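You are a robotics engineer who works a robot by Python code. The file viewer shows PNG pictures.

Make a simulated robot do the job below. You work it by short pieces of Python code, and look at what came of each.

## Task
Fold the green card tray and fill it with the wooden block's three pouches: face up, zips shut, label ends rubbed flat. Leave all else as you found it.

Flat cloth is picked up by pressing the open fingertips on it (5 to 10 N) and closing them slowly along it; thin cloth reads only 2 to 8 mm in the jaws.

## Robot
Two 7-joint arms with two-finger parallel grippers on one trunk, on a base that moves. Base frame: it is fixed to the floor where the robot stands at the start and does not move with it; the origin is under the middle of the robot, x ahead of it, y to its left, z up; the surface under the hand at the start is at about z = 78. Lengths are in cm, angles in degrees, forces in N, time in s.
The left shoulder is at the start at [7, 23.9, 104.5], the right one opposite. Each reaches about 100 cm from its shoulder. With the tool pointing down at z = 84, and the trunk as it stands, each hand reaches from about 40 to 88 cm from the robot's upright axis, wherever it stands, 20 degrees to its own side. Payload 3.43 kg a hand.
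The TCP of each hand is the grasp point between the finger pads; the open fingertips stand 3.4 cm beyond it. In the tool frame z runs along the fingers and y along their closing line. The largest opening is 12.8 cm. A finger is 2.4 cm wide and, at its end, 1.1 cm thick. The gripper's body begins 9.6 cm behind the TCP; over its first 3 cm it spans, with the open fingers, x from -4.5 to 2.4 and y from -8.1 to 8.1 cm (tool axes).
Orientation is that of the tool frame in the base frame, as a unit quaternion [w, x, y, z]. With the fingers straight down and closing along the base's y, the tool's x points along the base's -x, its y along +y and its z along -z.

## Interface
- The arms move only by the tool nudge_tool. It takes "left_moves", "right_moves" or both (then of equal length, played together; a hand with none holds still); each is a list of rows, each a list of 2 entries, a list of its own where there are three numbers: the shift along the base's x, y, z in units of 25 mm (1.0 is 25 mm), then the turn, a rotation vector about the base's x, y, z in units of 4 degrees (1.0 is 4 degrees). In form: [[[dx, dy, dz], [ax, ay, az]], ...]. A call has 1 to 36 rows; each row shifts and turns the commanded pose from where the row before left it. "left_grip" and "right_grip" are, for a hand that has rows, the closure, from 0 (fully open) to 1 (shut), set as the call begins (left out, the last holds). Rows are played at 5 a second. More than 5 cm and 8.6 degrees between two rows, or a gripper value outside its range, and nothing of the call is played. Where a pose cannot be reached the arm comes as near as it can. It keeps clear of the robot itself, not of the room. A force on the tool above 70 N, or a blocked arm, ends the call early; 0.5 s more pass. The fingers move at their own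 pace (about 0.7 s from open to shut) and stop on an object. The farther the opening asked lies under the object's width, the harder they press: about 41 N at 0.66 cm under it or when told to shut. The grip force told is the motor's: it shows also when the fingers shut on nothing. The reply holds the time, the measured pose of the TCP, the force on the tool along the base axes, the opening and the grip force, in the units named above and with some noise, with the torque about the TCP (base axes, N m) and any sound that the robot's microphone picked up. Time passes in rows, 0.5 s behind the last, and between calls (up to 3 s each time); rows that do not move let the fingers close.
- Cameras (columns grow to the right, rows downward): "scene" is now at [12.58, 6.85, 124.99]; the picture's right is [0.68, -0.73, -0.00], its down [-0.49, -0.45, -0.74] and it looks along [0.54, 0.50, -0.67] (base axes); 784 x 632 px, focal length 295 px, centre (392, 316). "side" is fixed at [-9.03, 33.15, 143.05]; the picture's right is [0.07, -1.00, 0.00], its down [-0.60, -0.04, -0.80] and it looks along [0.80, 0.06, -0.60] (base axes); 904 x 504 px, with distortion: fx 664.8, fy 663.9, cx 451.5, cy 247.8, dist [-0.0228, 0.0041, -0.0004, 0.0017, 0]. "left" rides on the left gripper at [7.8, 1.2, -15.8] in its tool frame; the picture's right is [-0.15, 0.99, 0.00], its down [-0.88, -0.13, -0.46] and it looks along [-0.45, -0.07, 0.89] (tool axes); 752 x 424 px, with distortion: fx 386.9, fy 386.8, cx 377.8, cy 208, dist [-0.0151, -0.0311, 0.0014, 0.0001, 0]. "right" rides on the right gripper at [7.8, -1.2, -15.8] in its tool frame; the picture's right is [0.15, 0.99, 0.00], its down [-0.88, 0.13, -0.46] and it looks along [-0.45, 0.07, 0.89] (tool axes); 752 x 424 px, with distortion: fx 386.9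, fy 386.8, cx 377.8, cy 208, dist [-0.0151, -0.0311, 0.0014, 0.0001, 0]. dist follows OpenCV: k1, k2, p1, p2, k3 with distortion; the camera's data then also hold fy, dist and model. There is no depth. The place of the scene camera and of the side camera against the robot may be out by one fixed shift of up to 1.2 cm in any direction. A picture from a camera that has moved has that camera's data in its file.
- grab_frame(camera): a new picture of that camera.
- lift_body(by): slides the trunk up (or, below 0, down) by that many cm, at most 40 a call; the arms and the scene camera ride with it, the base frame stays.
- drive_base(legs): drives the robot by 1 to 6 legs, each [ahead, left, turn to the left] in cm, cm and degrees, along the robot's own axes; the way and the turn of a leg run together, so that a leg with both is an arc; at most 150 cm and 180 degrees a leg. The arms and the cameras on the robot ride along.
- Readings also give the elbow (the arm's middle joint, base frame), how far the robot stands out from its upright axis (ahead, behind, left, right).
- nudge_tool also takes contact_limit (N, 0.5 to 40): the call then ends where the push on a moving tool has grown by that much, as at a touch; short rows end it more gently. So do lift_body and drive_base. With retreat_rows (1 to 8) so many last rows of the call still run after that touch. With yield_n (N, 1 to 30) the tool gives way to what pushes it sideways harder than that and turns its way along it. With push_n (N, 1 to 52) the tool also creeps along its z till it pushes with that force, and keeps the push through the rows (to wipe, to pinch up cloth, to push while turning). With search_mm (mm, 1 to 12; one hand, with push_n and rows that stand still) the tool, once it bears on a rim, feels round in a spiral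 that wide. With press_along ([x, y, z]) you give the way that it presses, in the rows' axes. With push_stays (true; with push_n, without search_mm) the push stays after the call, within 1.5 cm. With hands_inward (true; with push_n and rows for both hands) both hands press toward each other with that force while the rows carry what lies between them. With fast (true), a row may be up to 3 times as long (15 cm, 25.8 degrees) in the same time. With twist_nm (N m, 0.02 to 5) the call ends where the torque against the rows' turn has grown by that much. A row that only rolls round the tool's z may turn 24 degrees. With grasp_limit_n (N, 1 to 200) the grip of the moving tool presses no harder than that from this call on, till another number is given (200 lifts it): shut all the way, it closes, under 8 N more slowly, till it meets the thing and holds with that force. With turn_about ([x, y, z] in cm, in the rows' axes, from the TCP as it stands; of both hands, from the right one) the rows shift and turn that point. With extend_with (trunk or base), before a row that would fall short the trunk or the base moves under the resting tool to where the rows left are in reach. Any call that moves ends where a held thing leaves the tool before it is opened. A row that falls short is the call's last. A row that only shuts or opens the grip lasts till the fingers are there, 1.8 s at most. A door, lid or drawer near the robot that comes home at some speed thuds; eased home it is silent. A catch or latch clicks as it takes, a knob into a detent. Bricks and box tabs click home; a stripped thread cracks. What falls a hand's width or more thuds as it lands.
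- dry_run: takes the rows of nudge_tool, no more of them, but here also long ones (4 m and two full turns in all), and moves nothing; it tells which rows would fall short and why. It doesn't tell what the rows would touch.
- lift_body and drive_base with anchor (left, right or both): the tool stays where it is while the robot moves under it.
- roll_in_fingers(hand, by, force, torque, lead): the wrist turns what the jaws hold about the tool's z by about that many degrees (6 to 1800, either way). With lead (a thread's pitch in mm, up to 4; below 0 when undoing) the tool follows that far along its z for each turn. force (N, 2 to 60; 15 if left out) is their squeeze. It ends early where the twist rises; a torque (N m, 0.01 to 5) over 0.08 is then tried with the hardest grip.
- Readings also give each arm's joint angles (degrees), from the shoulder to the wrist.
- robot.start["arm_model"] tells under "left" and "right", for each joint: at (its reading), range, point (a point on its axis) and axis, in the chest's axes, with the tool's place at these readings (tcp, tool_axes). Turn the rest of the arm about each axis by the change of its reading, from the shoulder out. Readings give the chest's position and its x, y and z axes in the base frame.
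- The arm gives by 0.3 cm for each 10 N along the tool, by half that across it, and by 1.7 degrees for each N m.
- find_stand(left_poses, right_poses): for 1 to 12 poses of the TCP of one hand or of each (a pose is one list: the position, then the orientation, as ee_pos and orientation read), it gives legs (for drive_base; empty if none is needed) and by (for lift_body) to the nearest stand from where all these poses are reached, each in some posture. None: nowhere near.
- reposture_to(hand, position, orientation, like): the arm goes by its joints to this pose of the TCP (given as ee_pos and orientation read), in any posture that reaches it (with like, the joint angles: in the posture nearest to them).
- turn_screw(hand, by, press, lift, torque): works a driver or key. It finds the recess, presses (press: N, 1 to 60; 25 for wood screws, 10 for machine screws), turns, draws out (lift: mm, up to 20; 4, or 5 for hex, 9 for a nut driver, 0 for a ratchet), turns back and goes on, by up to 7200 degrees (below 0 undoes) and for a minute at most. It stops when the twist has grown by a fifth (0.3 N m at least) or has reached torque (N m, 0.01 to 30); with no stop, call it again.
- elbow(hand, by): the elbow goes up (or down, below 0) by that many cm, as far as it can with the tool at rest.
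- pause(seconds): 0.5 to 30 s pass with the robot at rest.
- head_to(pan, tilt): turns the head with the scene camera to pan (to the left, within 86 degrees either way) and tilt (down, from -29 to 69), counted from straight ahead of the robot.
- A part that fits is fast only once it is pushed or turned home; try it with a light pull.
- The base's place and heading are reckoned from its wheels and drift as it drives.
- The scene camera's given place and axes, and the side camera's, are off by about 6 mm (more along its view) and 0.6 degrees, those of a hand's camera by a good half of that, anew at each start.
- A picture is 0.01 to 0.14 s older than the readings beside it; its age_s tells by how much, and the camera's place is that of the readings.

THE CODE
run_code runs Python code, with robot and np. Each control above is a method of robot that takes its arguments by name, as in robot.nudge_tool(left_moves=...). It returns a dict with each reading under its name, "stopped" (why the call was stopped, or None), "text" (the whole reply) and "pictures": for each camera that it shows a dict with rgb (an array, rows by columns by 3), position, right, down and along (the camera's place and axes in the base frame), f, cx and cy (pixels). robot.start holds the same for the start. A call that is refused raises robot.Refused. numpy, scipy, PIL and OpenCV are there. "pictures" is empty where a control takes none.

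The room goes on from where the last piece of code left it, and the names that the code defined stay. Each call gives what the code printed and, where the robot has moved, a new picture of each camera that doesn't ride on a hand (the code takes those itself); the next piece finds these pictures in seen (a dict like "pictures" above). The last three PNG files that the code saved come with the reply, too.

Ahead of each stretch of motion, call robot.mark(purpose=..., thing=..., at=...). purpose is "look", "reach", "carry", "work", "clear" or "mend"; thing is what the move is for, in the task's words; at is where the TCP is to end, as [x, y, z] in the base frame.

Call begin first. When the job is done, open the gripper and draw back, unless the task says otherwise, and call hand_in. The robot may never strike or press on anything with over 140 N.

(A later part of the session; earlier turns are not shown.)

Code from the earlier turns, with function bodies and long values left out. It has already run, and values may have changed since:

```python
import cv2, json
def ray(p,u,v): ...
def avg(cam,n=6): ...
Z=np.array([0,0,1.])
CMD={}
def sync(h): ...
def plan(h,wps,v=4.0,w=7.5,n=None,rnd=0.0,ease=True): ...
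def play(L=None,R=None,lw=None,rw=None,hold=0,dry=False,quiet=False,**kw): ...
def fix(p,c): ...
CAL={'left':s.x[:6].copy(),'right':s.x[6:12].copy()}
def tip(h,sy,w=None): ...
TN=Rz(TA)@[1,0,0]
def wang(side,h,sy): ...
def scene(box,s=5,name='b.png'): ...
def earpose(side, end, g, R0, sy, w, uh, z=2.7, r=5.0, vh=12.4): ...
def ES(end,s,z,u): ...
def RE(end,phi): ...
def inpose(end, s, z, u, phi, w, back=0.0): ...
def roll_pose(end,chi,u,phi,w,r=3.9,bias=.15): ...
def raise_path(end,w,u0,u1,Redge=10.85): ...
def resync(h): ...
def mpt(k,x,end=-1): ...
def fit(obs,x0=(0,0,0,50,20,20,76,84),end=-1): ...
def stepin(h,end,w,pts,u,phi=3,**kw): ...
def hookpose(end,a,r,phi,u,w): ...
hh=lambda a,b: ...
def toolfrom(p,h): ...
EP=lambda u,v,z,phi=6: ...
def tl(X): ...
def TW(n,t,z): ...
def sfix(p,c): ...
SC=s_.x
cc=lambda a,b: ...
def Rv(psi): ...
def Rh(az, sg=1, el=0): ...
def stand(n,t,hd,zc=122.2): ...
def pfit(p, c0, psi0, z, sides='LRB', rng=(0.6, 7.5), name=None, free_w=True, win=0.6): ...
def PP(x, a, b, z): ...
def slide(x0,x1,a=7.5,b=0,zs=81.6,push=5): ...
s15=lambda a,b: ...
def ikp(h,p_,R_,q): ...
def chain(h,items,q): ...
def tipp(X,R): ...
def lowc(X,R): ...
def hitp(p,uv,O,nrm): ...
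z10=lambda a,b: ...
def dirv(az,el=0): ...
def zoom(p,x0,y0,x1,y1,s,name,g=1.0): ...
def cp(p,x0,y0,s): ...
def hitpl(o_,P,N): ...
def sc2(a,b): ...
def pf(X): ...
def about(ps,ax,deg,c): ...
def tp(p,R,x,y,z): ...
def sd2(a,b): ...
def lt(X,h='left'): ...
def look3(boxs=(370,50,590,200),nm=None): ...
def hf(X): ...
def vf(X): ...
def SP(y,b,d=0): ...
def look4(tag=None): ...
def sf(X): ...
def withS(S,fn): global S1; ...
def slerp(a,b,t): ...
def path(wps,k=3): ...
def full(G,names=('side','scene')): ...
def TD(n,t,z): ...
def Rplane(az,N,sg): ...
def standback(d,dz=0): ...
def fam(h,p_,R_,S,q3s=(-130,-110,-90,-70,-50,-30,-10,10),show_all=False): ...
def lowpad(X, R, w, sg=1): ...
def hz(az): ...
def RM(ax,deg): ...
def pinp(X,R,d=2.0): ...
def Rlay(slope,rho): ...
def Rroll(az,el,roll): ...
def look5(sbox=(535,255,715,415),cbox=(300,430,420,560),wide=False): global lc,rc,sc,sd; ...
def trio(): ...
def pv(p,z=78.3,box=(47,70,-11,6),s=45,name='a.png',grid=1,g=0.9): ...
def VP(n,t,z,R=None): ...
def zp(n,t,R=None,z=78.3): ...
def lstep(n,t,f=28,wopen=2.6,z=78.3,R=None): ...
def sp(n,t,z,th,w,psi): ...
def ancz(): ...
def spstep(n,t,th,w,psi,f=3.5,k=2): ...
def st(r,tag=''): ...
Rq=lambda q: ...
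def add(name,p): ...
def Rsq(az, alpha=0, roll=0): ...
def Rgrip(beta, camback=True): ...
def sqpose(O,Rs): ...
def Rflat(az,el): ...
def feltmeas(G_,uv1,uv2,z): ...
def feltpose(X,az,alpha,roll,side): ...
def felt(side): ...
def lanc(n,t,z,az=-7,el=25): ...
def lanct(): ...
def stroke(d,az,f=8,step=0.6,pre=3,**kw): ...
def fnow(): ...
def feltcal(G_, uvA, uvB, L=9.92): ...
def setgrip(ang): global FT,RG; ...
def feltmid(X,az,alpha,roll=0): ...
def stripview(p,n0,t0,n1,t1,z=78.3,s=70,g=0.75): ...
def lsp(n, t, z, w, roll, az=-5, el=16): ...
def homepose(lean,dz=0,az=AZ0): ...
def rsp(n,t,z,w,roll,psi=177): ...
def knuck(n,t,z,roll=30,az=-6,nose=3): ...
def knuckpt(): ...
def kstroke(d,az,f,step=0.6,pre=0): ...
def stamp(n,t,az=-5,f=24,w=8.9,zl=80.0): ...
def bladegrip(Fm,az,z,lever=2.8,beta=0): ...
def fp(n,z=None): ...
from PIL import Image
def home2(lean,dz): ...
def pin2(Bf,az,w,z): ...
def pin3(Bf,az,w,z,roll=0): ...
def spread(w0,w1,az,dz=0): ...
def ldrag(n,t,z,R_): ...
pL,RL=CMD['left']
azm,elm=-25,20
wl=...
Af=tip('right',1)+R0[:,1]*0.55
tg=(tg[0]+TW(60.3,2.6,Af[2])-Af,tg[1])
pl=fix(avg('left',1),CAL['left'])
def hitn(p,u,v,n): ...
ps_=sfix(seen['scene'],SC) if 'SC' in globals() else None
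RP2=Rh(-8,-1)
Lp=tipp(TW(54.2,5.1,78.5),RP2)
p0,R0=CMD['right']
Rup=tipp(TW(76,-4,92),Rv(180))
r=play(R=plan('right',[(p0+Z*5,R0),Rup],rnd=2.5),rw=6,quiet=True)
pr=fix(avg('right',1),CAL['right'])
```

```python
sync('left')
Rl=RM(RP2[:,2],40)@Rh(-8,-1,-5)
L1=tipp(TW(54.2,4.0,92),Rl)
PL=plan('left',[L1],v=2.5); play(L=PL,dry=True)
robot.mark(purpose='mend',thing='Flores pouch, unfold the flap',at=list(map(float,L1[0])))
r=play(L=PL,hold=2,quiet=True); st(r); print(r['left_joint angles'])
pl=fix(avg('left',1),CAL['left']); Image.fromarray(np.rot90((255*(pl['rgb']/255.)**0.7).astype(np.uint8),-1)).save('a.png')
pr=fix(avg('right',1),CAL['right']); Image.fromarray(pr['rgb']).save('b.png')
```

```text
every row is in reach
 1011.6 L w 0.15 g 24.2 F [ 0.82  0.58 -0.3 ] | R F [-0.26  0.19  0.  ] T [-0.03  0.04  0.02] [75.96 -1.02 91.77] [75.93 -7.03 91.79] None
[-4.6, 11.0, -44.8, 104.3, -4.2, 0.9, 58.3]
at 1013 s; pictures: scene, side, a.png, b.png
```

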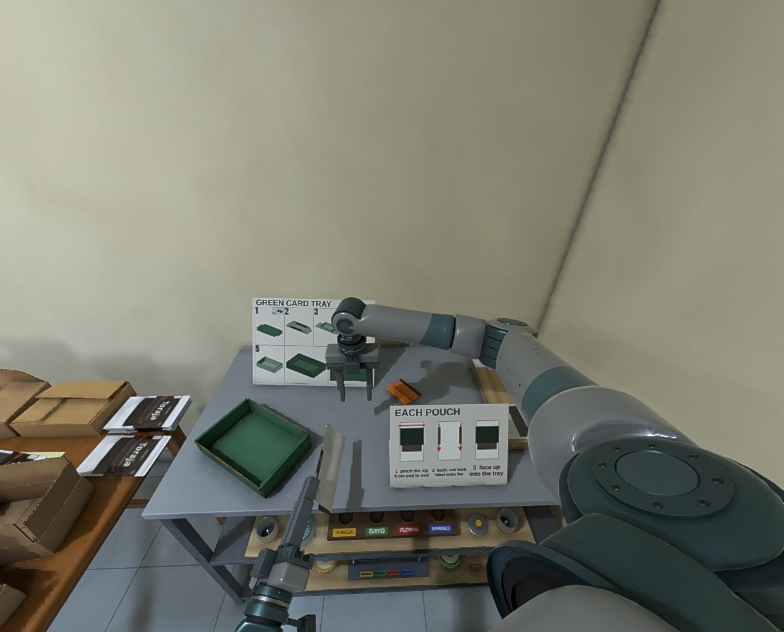

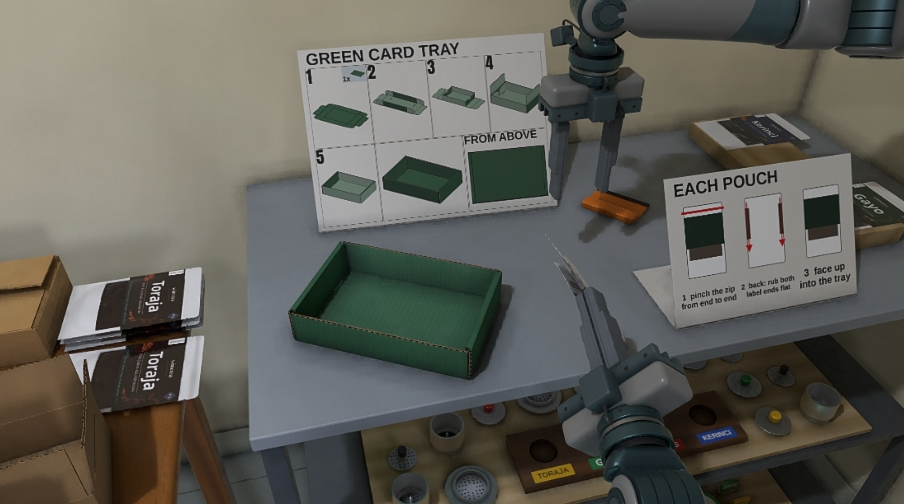

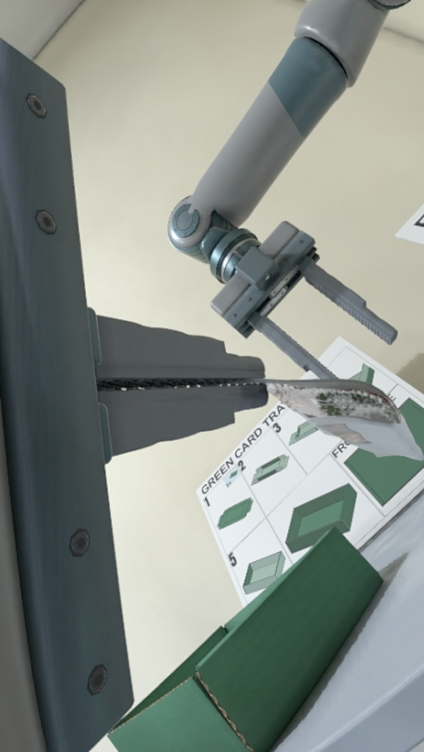

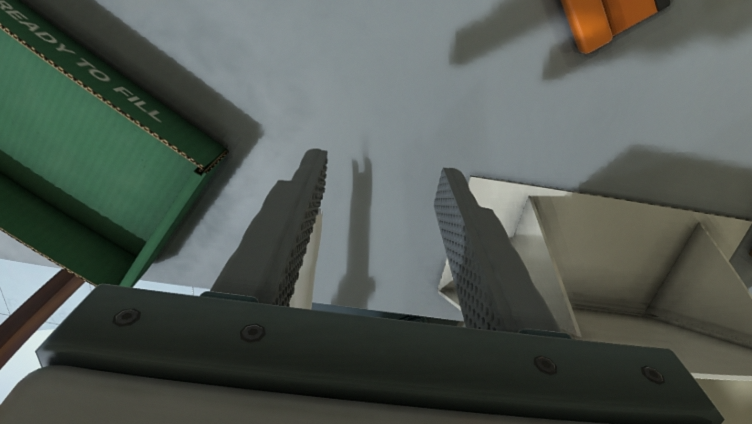

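```python
pl=fix(avg('left',1),CAL['left']); sc=sfix(avg('scene',2),SC)
im=np.rot90((255*(pl['rgb']/255.)**0.7).astype(np.uint8),-1)
Image.fromarray(im[340:500,240:424]).resize((1104,960),Image.LANCZOS).save('a.png')
zoom(sc,290,410,370,530,8,'b.png',0.7)
# zip edge points in the left picture (rotated coords x,y) on the plane n=51
for x,y in ((268,381),(340,383),(385,400),(405,425),(421,457)):
    print(hitn(pl,y,423-x,50.6))
```

```text
[50.6   3.05 90.32]
[50.6   1.21 88.17]
[50.6   0.61 86.56]
[50.6   0.83 85.48]
[50.6   1.3  84.38]
at 1017 s; pictures: a.png, b.png
```

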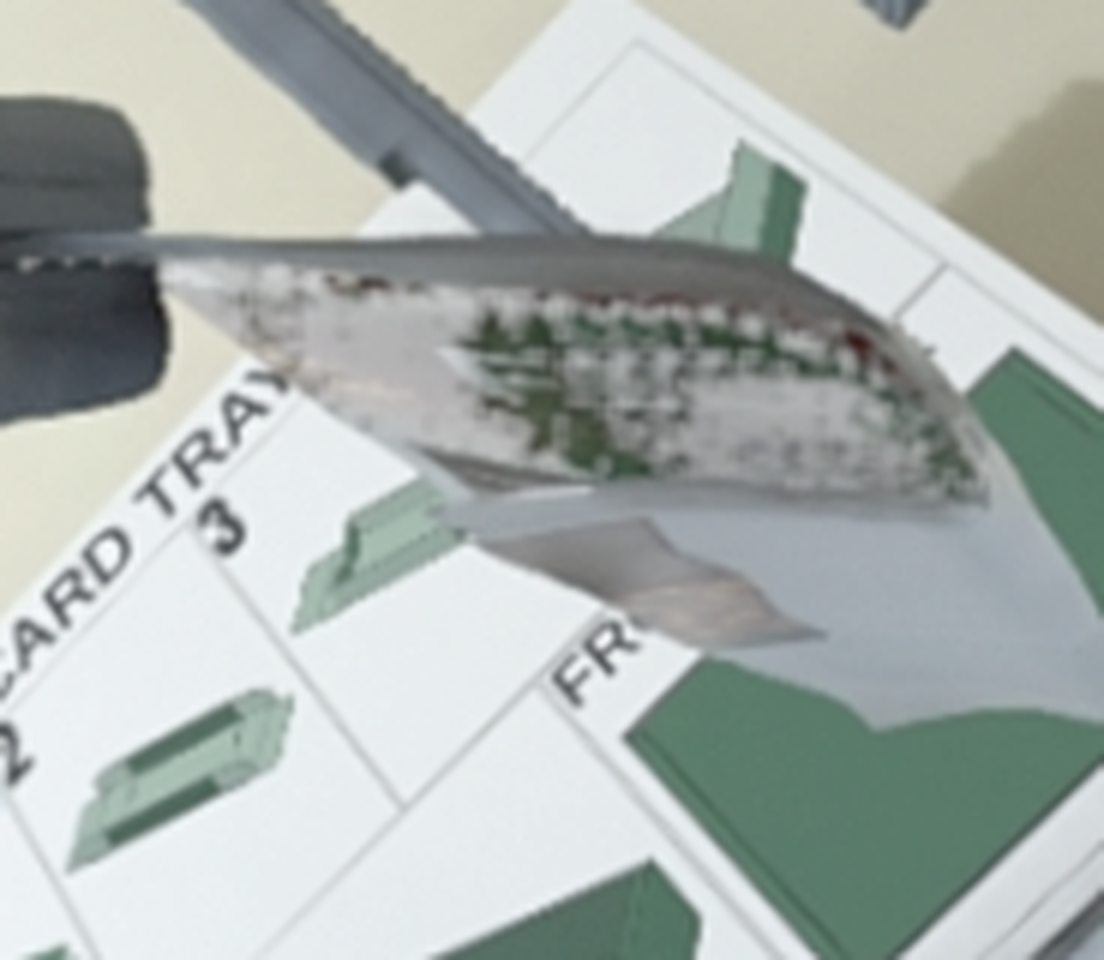

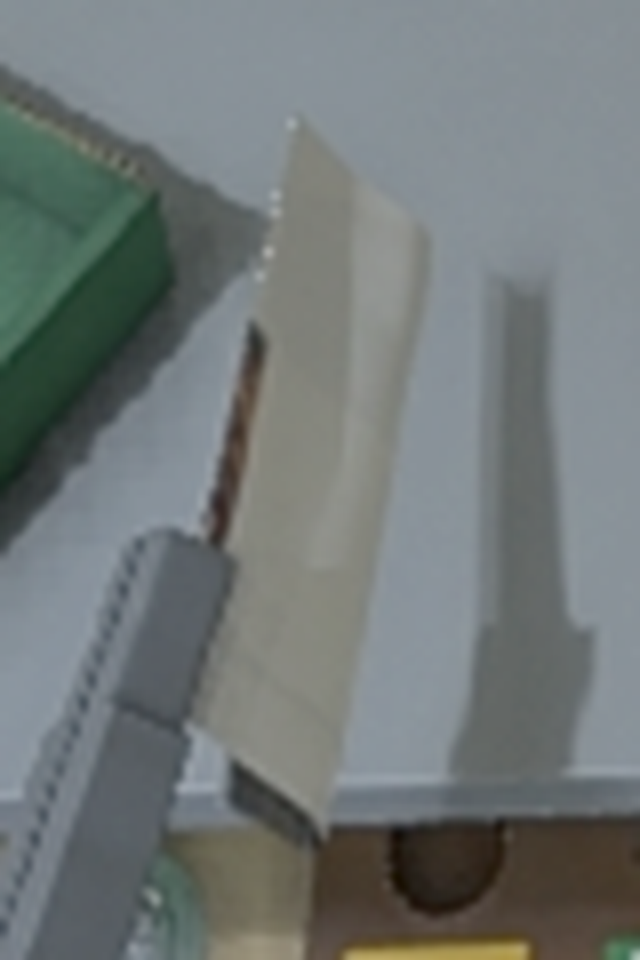

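```python
for x,y in ((195,722),(325,840),(232,795),(232,760)):
    print([hitn(sc,290+x/8-.5,410+y/8-.5,n_) for n_ in (49.0,50.0,51.0)])
for x,y in ((295,118),(430,228)): print([hitn(sc,290+x/8-.5,410+y/8-.5,n_) for n_ in (68,69,70)])
print(tl(sc['position']),tl(pl['position']),tl(tip('left',0)))
sd=avg('side',2); zoom(sd,520,215,660,375,6,'a.png',0.7)
```

```text
[array([49.  ,  2.81, 92.91]), array([50.  ,  3.27, 90.78]), array([51.  ,  3.73, 88.65])]
[array([49.  ,  0.28, 86.2 ]), array([50.  ,  0.66, 83.85]), array([51.  ,  1.03, 81.5 ])]
[array([49.  ,  2.39, 88.98]), array([50.  ,  2.84, 86.72]), array([51.  ,  3.29, 84.46])]
[array([49.  ,  2.15, 90.85]), array([50.  ,  2.59, 88.65]), array([51.  ,  3.03, 86.46])]
[array([68.  ,  3.04, 91.29]), array([69.  ,  3.33, 89.95]), array([70.  ,  3.62, 88.62])]
[array([68.  , -0.78, 85.18]), array([69.  , -0.57, 83.72]), array([70.  , -0.36, 82.25])]
[ 18.99 -11.05 156.81] [35.35  2.46 85.44] [54.11  4.26 91.94]
at 1018 s; pictures: a.png
```

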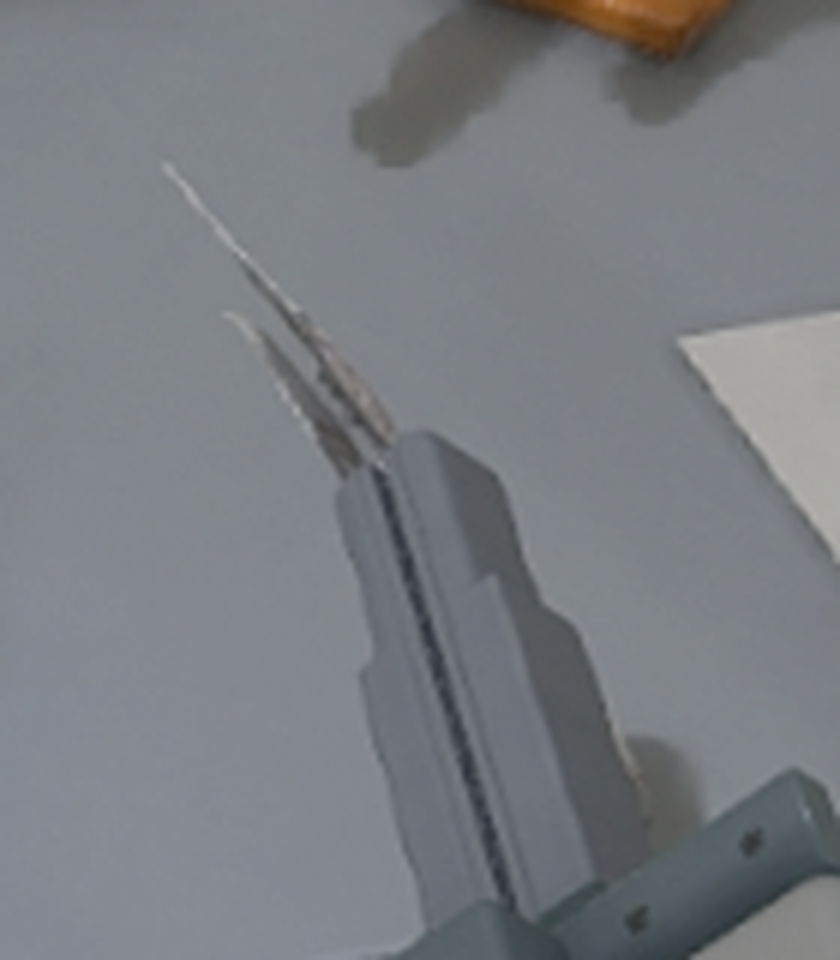

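```python
sync('left'); sync('right')
Rl=RM(Rh(-8,-1,0)[:,2],88)@Rh(-8,-1,0)
L1=tipp(TW(54.2,2.0,92),Rl)
Rr1=Rv(172); R1=tipp(TW(57.6,1.5,95.0),Rr1)
wr=[tipp(TW(70,-2,97),Rr1),R1]
n=8; PL=plan('left',[L1],n=n); PR=plan('right',wr,n=n,rnd=2); play(L=PL,R=PR,dry=True)
robot.mark(purpose='mend',thing='Flores pouch, unfold the flap',at=list(map(float,R1[0])))
r=play(L=PL,R=PR,rw=4,hold=2,quiet=True); st(r); print(r['left_joint angles'],tl(tip('left',0)))
pr=fix(avg('right',1),CAL['right']); pv(pr,z=91.8,box=(48,68,-7,9),s=42,name='b.png',g=0.7)
pl=fix(avg('left',1),CAL['left']); Image.fromarray(np.rot90((255*(pl['rgb']/255.)**0.7).astype(np.uint8),2)).save('a.png')
```

```text
every row is in reach
 1020.3 L w 0.15 g 24.9 F [-0.19  0.38  0.6 ] | R F [ 0.15  0.48 -0.4 ] T [0.02 0.04 0.01] [57.75  3.56 94.97] [57.22 -0.42 94.97] None
[-6.6, 7.9, -46.5, 107.4, -29.7, -8.1, 32.1] [54.37  1.98 92.09]
at 1021 s; pictures: scene, side, b.png, a.png
```

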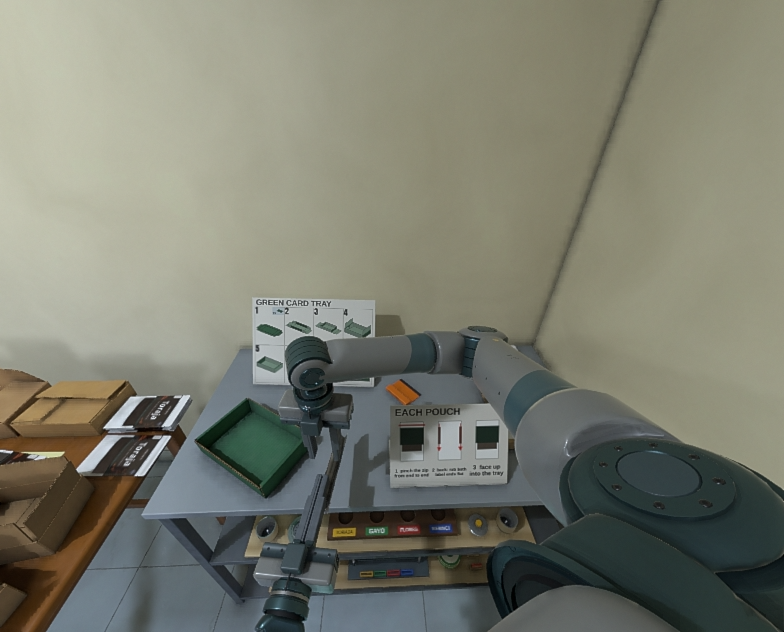

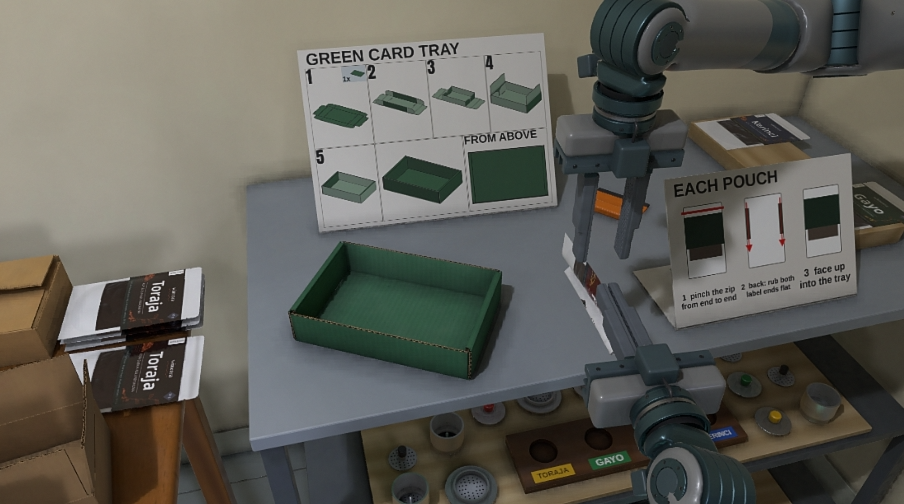

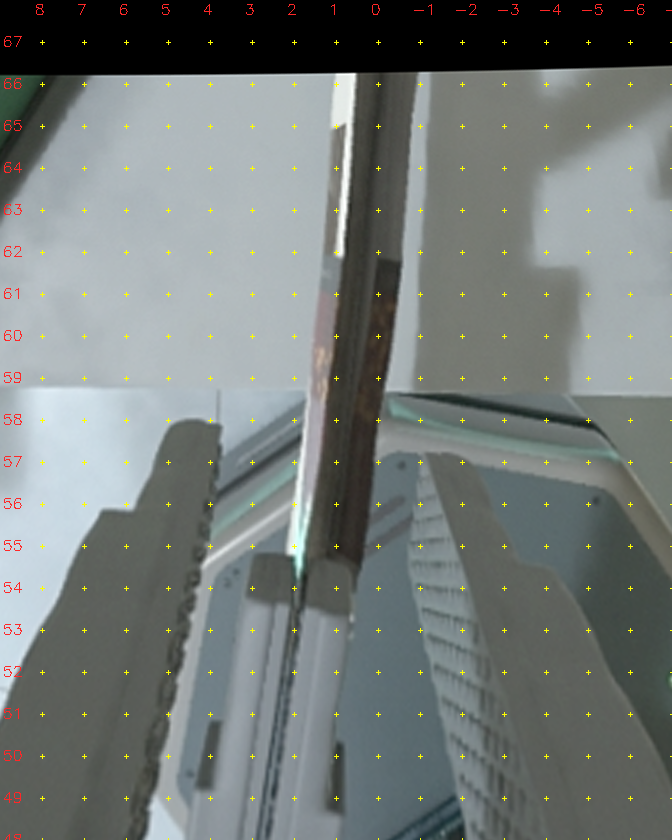

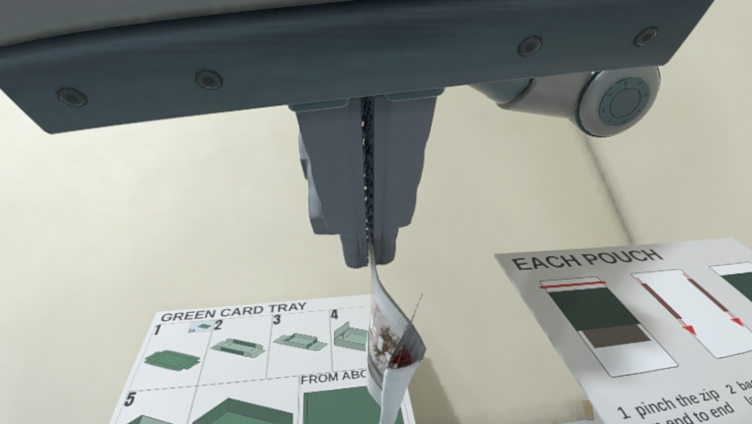

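```python
pl=fix(avg('left',1),CAL['left']); pr=fix(avg('right',1),CAL['right'])
im=np.rot90((255*(pl['rgb']/255.)**0.7).astype(np.uint8),2)
Image.fromarray(im[220:424,320:470]).resize((750,1020),Image.LANCZOS).save('a.png')
pv(pr,z=91.8,box=(50,67,-4,6),s=56,name='b.png',g=0.6); print(tl(pr['position']))
for x,y in ((373,262),(421,293),(425,350),(410,318),(392,423)):
    print(x,y,hitn(pl,751-x,423-y,50.7))
```

```text
[ 65.52   1.63 114.36]
373 262 [50.7   2.37 90.  ]
421 293 [50.7   0.59 88.59]
425 350 [50.7   0.8  86.44]
410 318 [50.7   1.19 87.65]
392 423 [50.7   2.35 84.18]
at 1025 s; pictures: a.png, b.png
```

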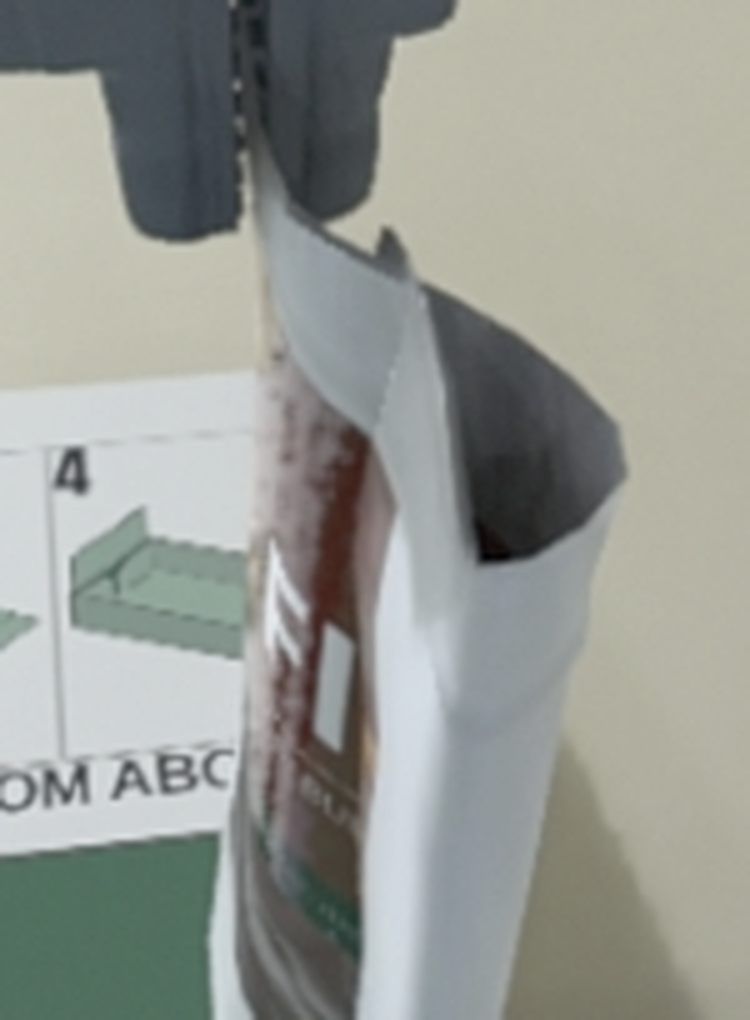

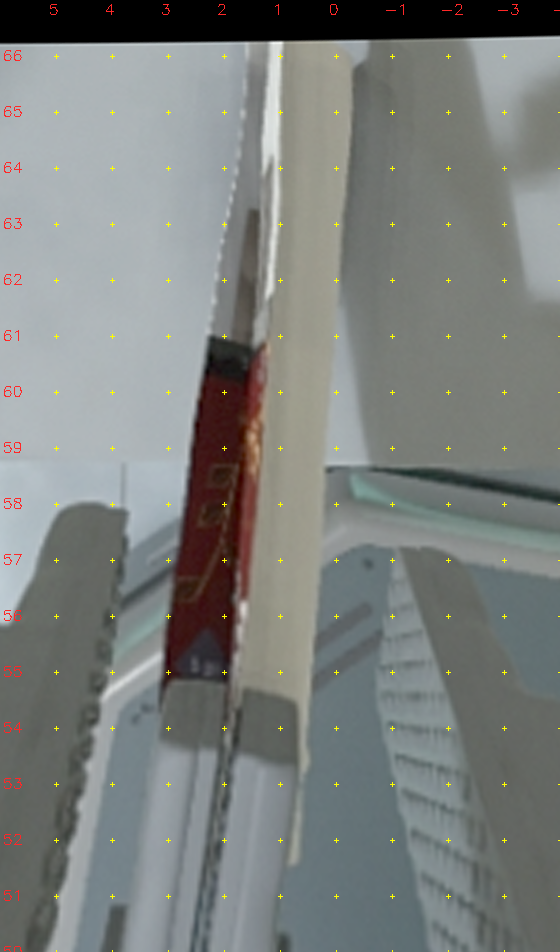

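```python
import time
def watch(k=8,box=(200,424,310,470),rot=2,dt=0.25):
    ims=[]
    for i in range(k):
        p=robot.grab_frame(camera='left')['pictures']['left']
        im=np.rot90((255*(p['rgb']/255.)**0.7).astype(np.uint8),rot)[box[0]:box[1],box[2]:box[3]]
        ims.append(cv2.resize(im,None,fx=2.2,fy=2.2,interpolation=cv2.INTER_CUBIC)); time.sleep(dt)
    h=k//2; Image.fromarray(np.vstack([np.hstack(ims[:h]),np.hstack(ims[h:])])).save('a.png')
watch()
```

```text
at 1032 s; pictures: a.png
```

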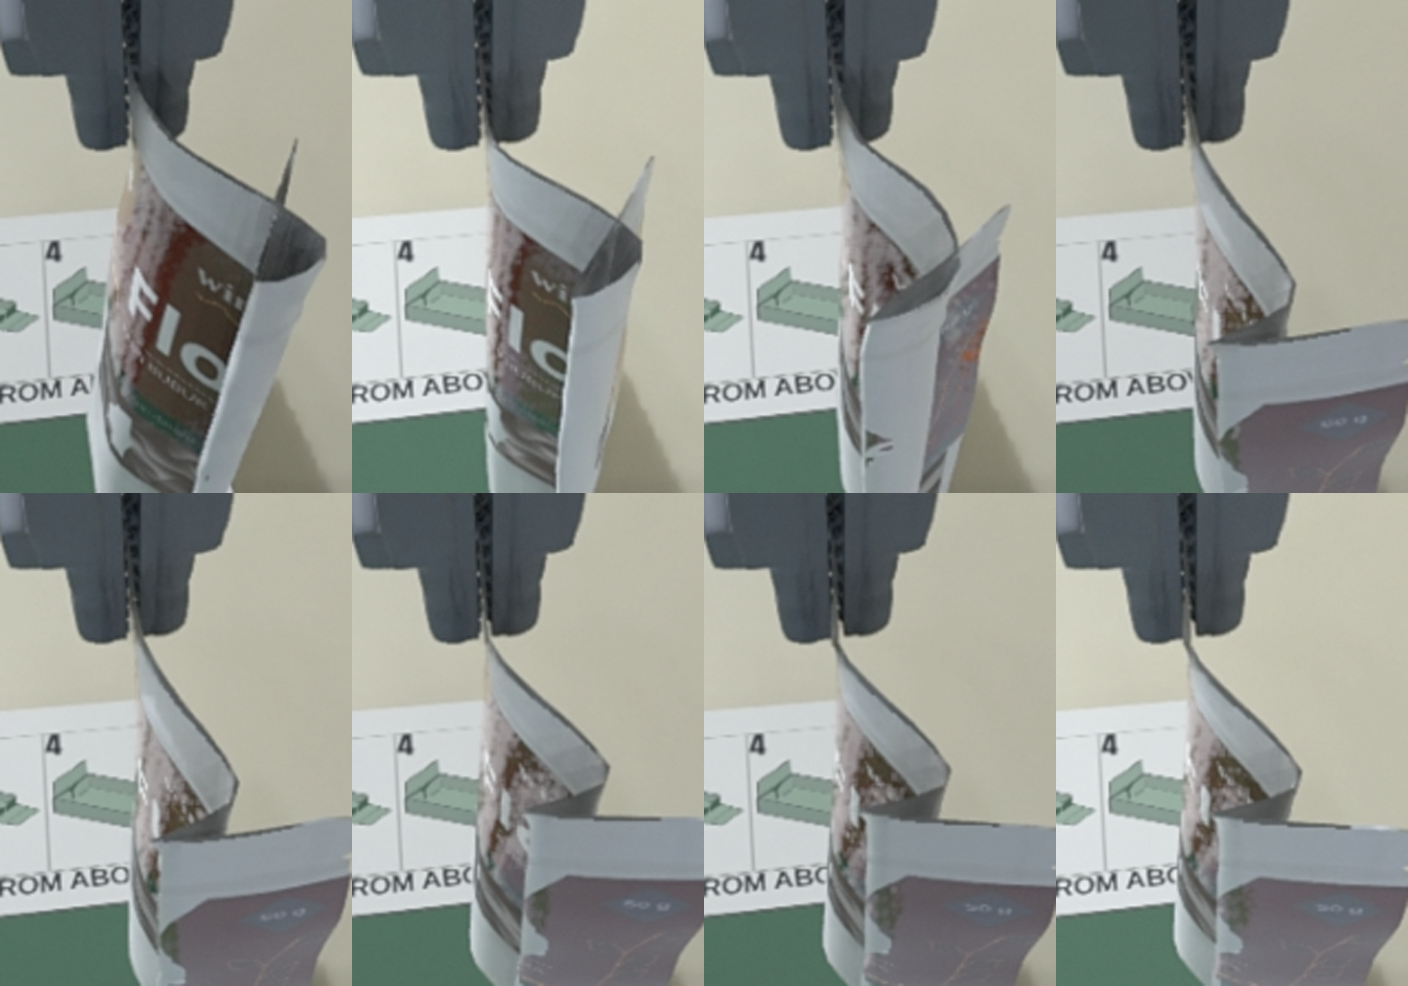

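```python
sync('right')
Ra=tipp(TW(57.6,1.4,93.5),Rr1); Rb=tipp(TW(57.6,1.4,82.3),Rr1)
robot.mark(purpose='mend',thing='Flores pouch, unfold the flap',at=list(map(float,Rb[0])))
r=play(R=[Ra]*2+plan('right',[Ra,Rb],v=1.0)[2:],rw=1.5,quiet=True); st(r)
watch(4,dt=0.1)
pl=fix(avg('left',1),CAL['left']); Image.fromarray(np.rot90((255*(pl['rgb']/255.)**0.7).astype(np.uint8),2)).save('b.png')
```

```text
1035.8 L w 0.13 g 24.3 F [ 0.35 -0.22  0.7 ] | R F [0.82 0.26 0.2 ] T [-0.01  0.01  0.01] [57.94  2.16 82.58] [57.73  0.67 82.58] None
at 1038 s; pictures: scene, side, a.png, b.png
```

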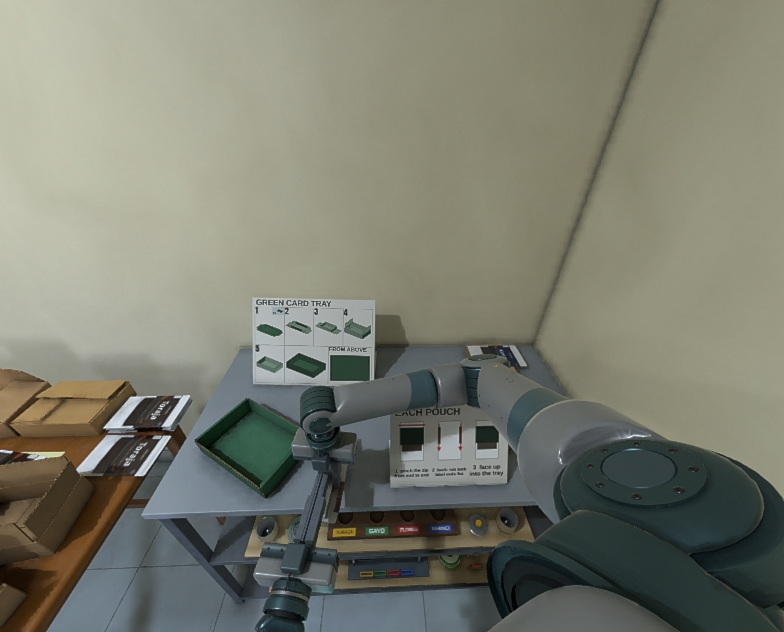

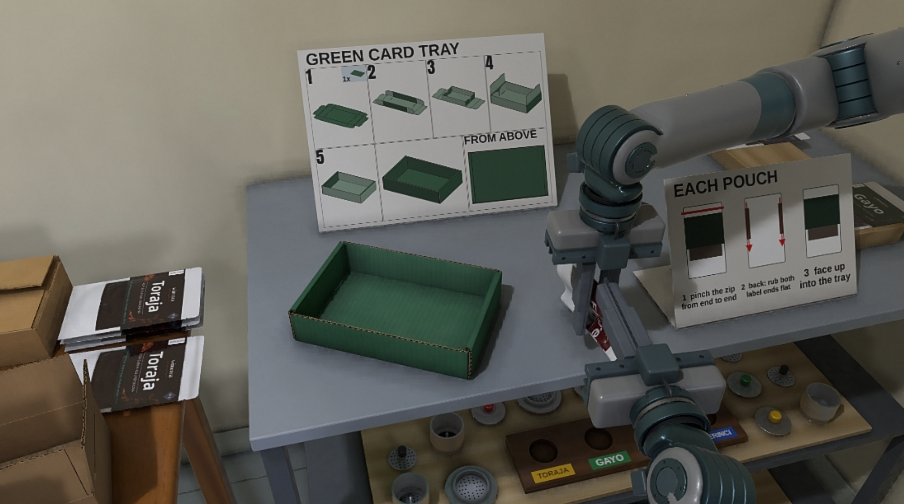

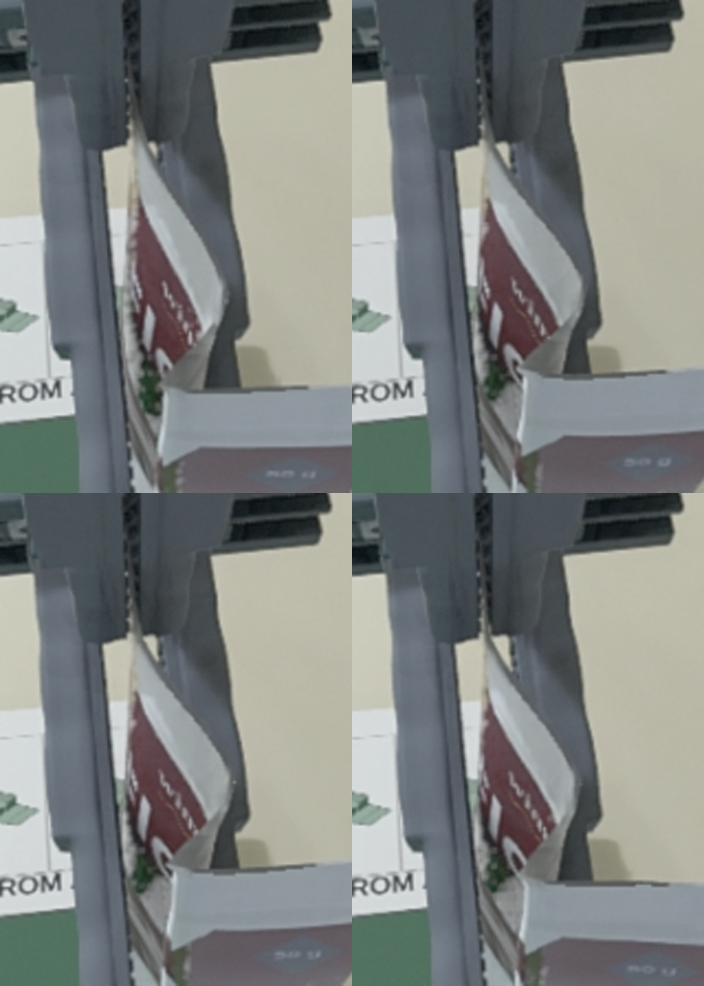

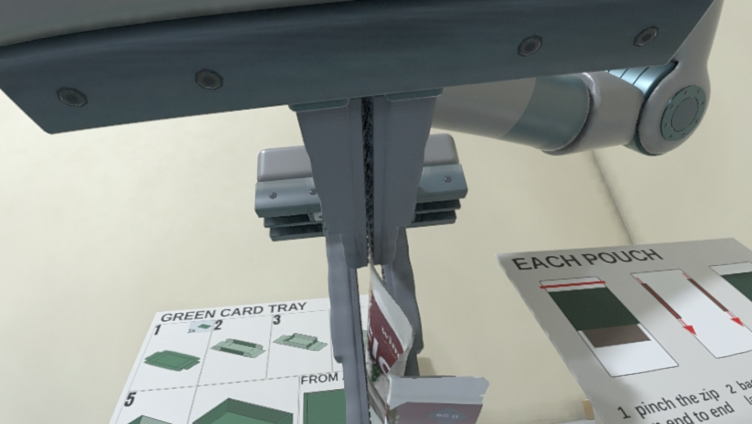

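```python
pr=fix(avg('right',1),CAL['right']); Image.fromarray((255*(pr['rgb']/255.)**0.7).astype(np.uint8)).resize((1128,636),Image.LANCZOS).save('a.png')
sd=avg('side',2); zoom(sd,530,240,670,380,6,'b.png',0.7)
sc=sfix(avg('scene',2),SC); zoom(sc,295,425,375,535,8,'c.png',0.7)
```

```text
at 1044 s; pictures: a.png, b.png, c.png
```

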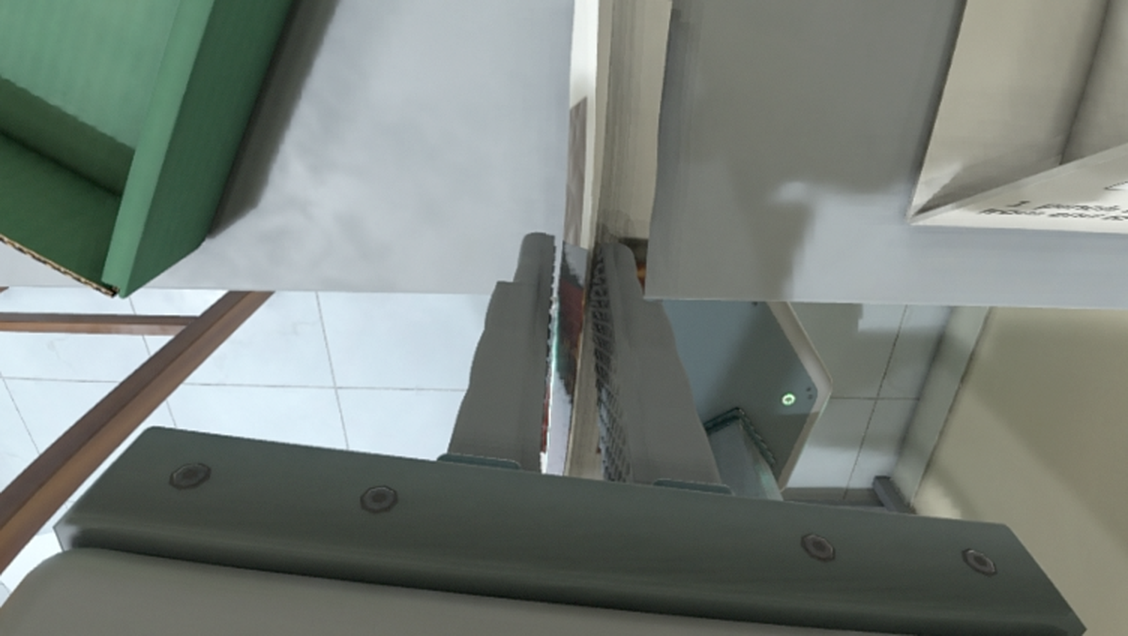

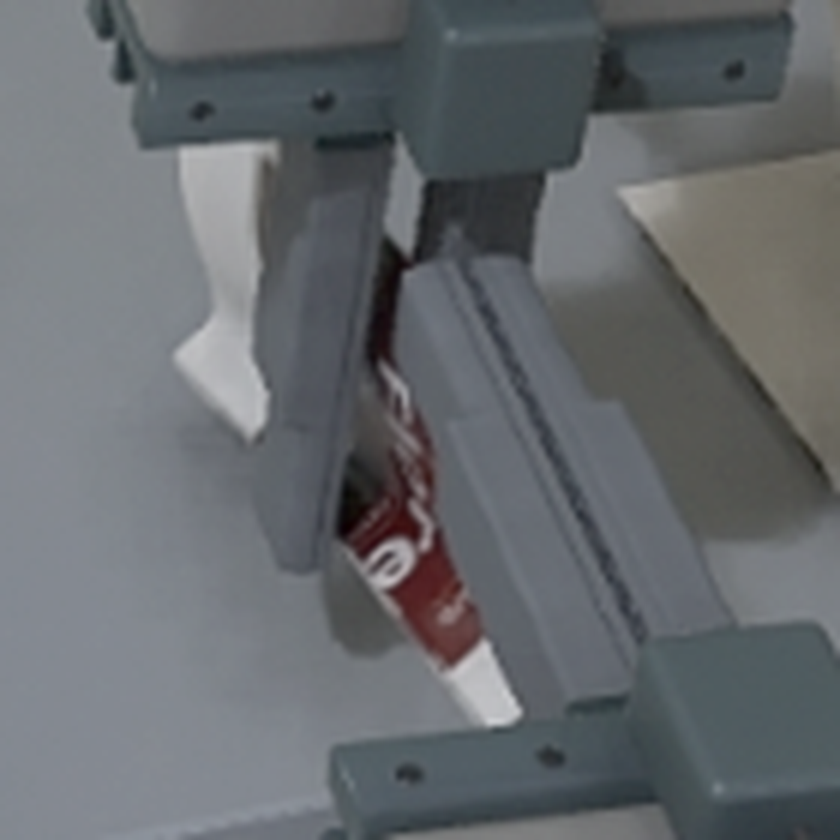

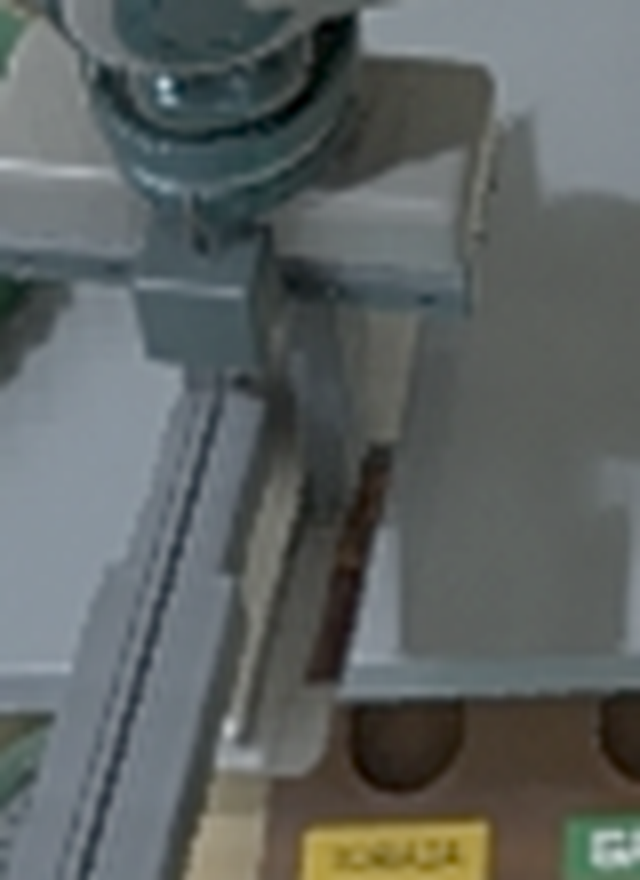

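```python
sync('left'); sync('right'); pL,RL=CMD['left']; p0,R0=CMD['right']
R1=(p0+TD(1.3,-1.5,-3.9),R0); L1=(pL+TD(0,-1.3,-4.3),RL)
robot.mark(purpose='mend',thing='Flores pouch, lay it down flat',at=list(map(float,R1[0])))
r=play(L=plan('left',[L1],n=5),R=plan('right',[R1],n=5),quiet=True); st(r)
r=play(R=[R1]*3,push_n=4,press_along=[0,0,-1],quiet=True); st(r); print(tl(tip('left',0)))
pl=fix(avg('left',1),CAL['left']); im=np.rot90((255*(pl['rgb']/255.)**0.7).astype(np.uint8),2); Image.fromarray(im[180:424,280:520]).resize((960,976),Image.LANCZOS).save('a.png')
pr=fix(avg('right',1),CAL['right']); pv(pr,z=78.3,box=(50,68,-9,9),s=42,name='b.png',g=0.7)
```

```text
1045.2 L w 0.13 g 23.7 F [ 0.16 -0.47  0.1 ] | R F [-0.32 -0.    0.5 ] T [-0.03 -0.01  0.01] [59.05  0.65 78.48] [58.84 -0.83 78.48] None
 1046.4 L w 0.13 g 23.9 F [-0.82  0.05  0.8 ] | R F [-0.48  0.47  4.1 ] T [-0.03  0.01  0.01] [58.97  0.88 78.26] [58.76 -0.61 78.26] None
[54.36  0.65 87.65]
at 1047 s; pictures: scene, side, a.png, b.png
```

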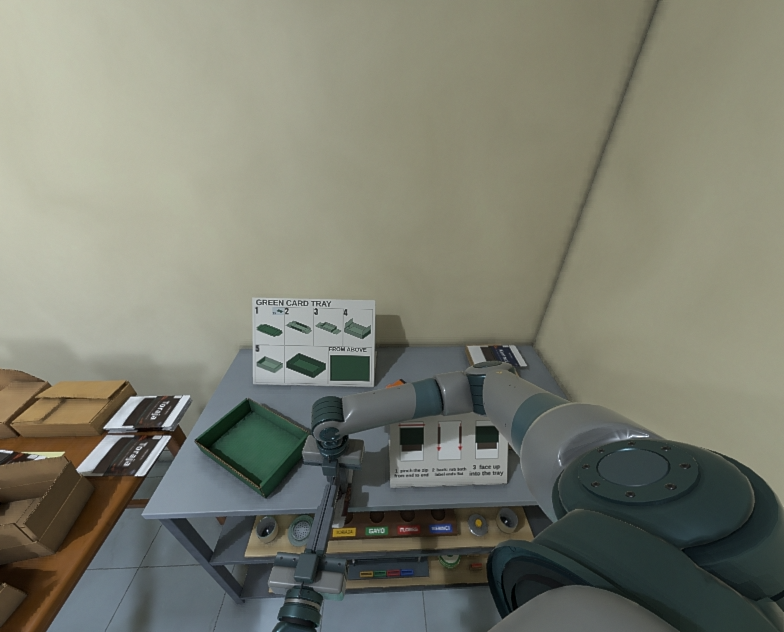

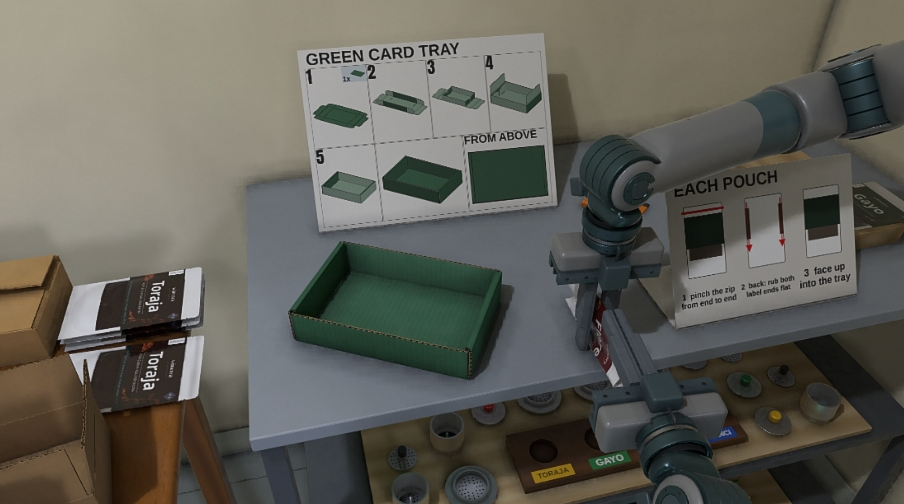

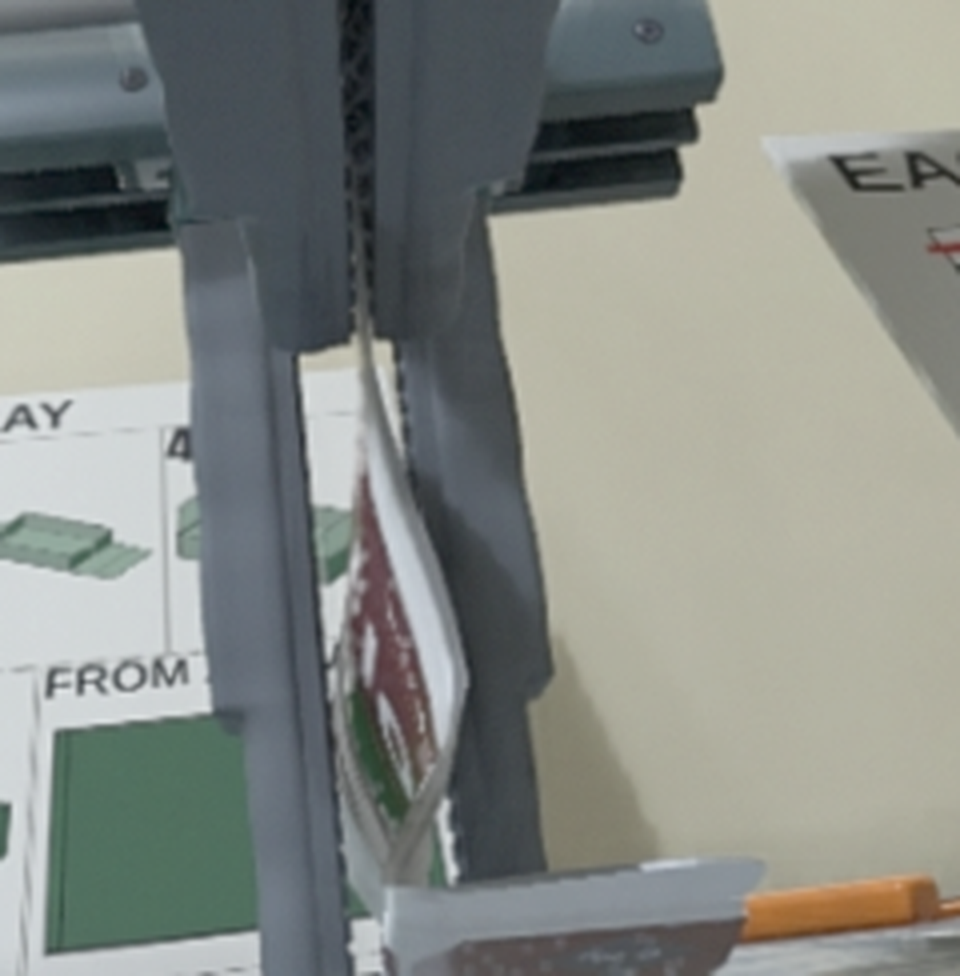

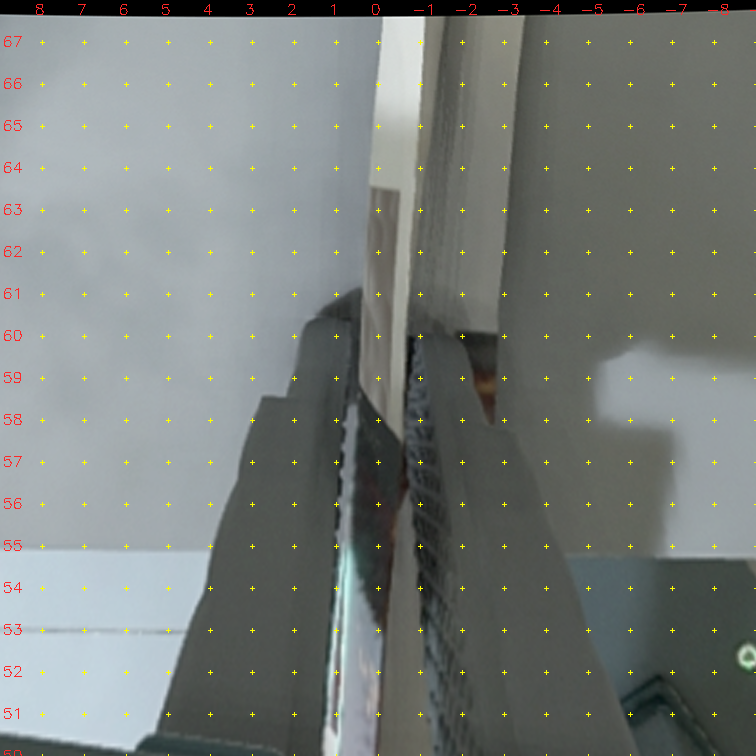

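```python
sync('right'); RR=CMD['right']; c=0.13
def lpose(w,phi,L=9.3,n=54.15):
    R_=RM(Rh(-8,-1,0)[:,2],88-phi*88/90)@Rh(-8,-1,0)
    return tipp(TW(n,c-w/2+L*np.sin(np.radians(phi))+0.95,78.4+L*np.cos(np.radians(phi))),R_)
steps=[(3.4,14,9.2),(5.2,26,9.2),(7.0,39,9.2),(8.8,54,9.2),(10.5,72,9.3),(11.4,90,9.55)]
play(L=plan('left',[lpose(*s) for s in steps]),dry=True)
robot.mark(purpose='mend',thing='Flores pouch, lay it down flat',at=list(map(float,lpose(*steps[-1])[0])))
for s in steps[:4]:
    PL=plan('left',[lpose(*s)],n=2); r=play(L=PL,R=[RR]*2,rw=s[0],quiet=True); st(r)
pl=fix(avg('left',1),CAL['left']); Image.fromarray(np.rot90((255*(pl['rgb']/255.)**0.7).astype(np.uint8),-1)).save('a.png')
pr=fix(avg('right',1),CAL['right']); pv(pr,z=78.3,box=(50,68,-9,9),s=42,name='b.png',g=0.7)
```

```text
every row is in reach
 1050.3 L w 0.13 g 23.9 F [ 0.63  0.32 -0.3 ] | R F [0.68 1.46 2.8 ] T [-0.09 -0.02 -0.01] [59.12  1.85 78.25] [58.64 -1.52 78.25] None
 1051.2 L w 0.12 g 23.0 F [ 0.16 -0.16 -0.2 ] | R F [0.32 0.   2.1 ] T [-0.09  0.02  0.02] [59.25  2.73 78.25] [58.54 -2.42 78.25] None
 1052.3 L w 0.12 g 23.1 F [ 0.6  -0.09 -1.  ] | R F [-0.77  0.56  2.5 ] T [-0.1   0.03  0.02] [59.39  3.64 78.23] [58.42 -3.31 78.25] None
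 1053.3 L w 0.12 g 23.2 F [ 0.32  0.   -0.2 ] | R F [-0.03 -0.1   3.1 ] T [-0.13  0.02  0.02] [59.64  4.3  78.22] [58.43 -4.39 78.24] None
at 1054 s; pictures: scene, side, a.png, b.png
```

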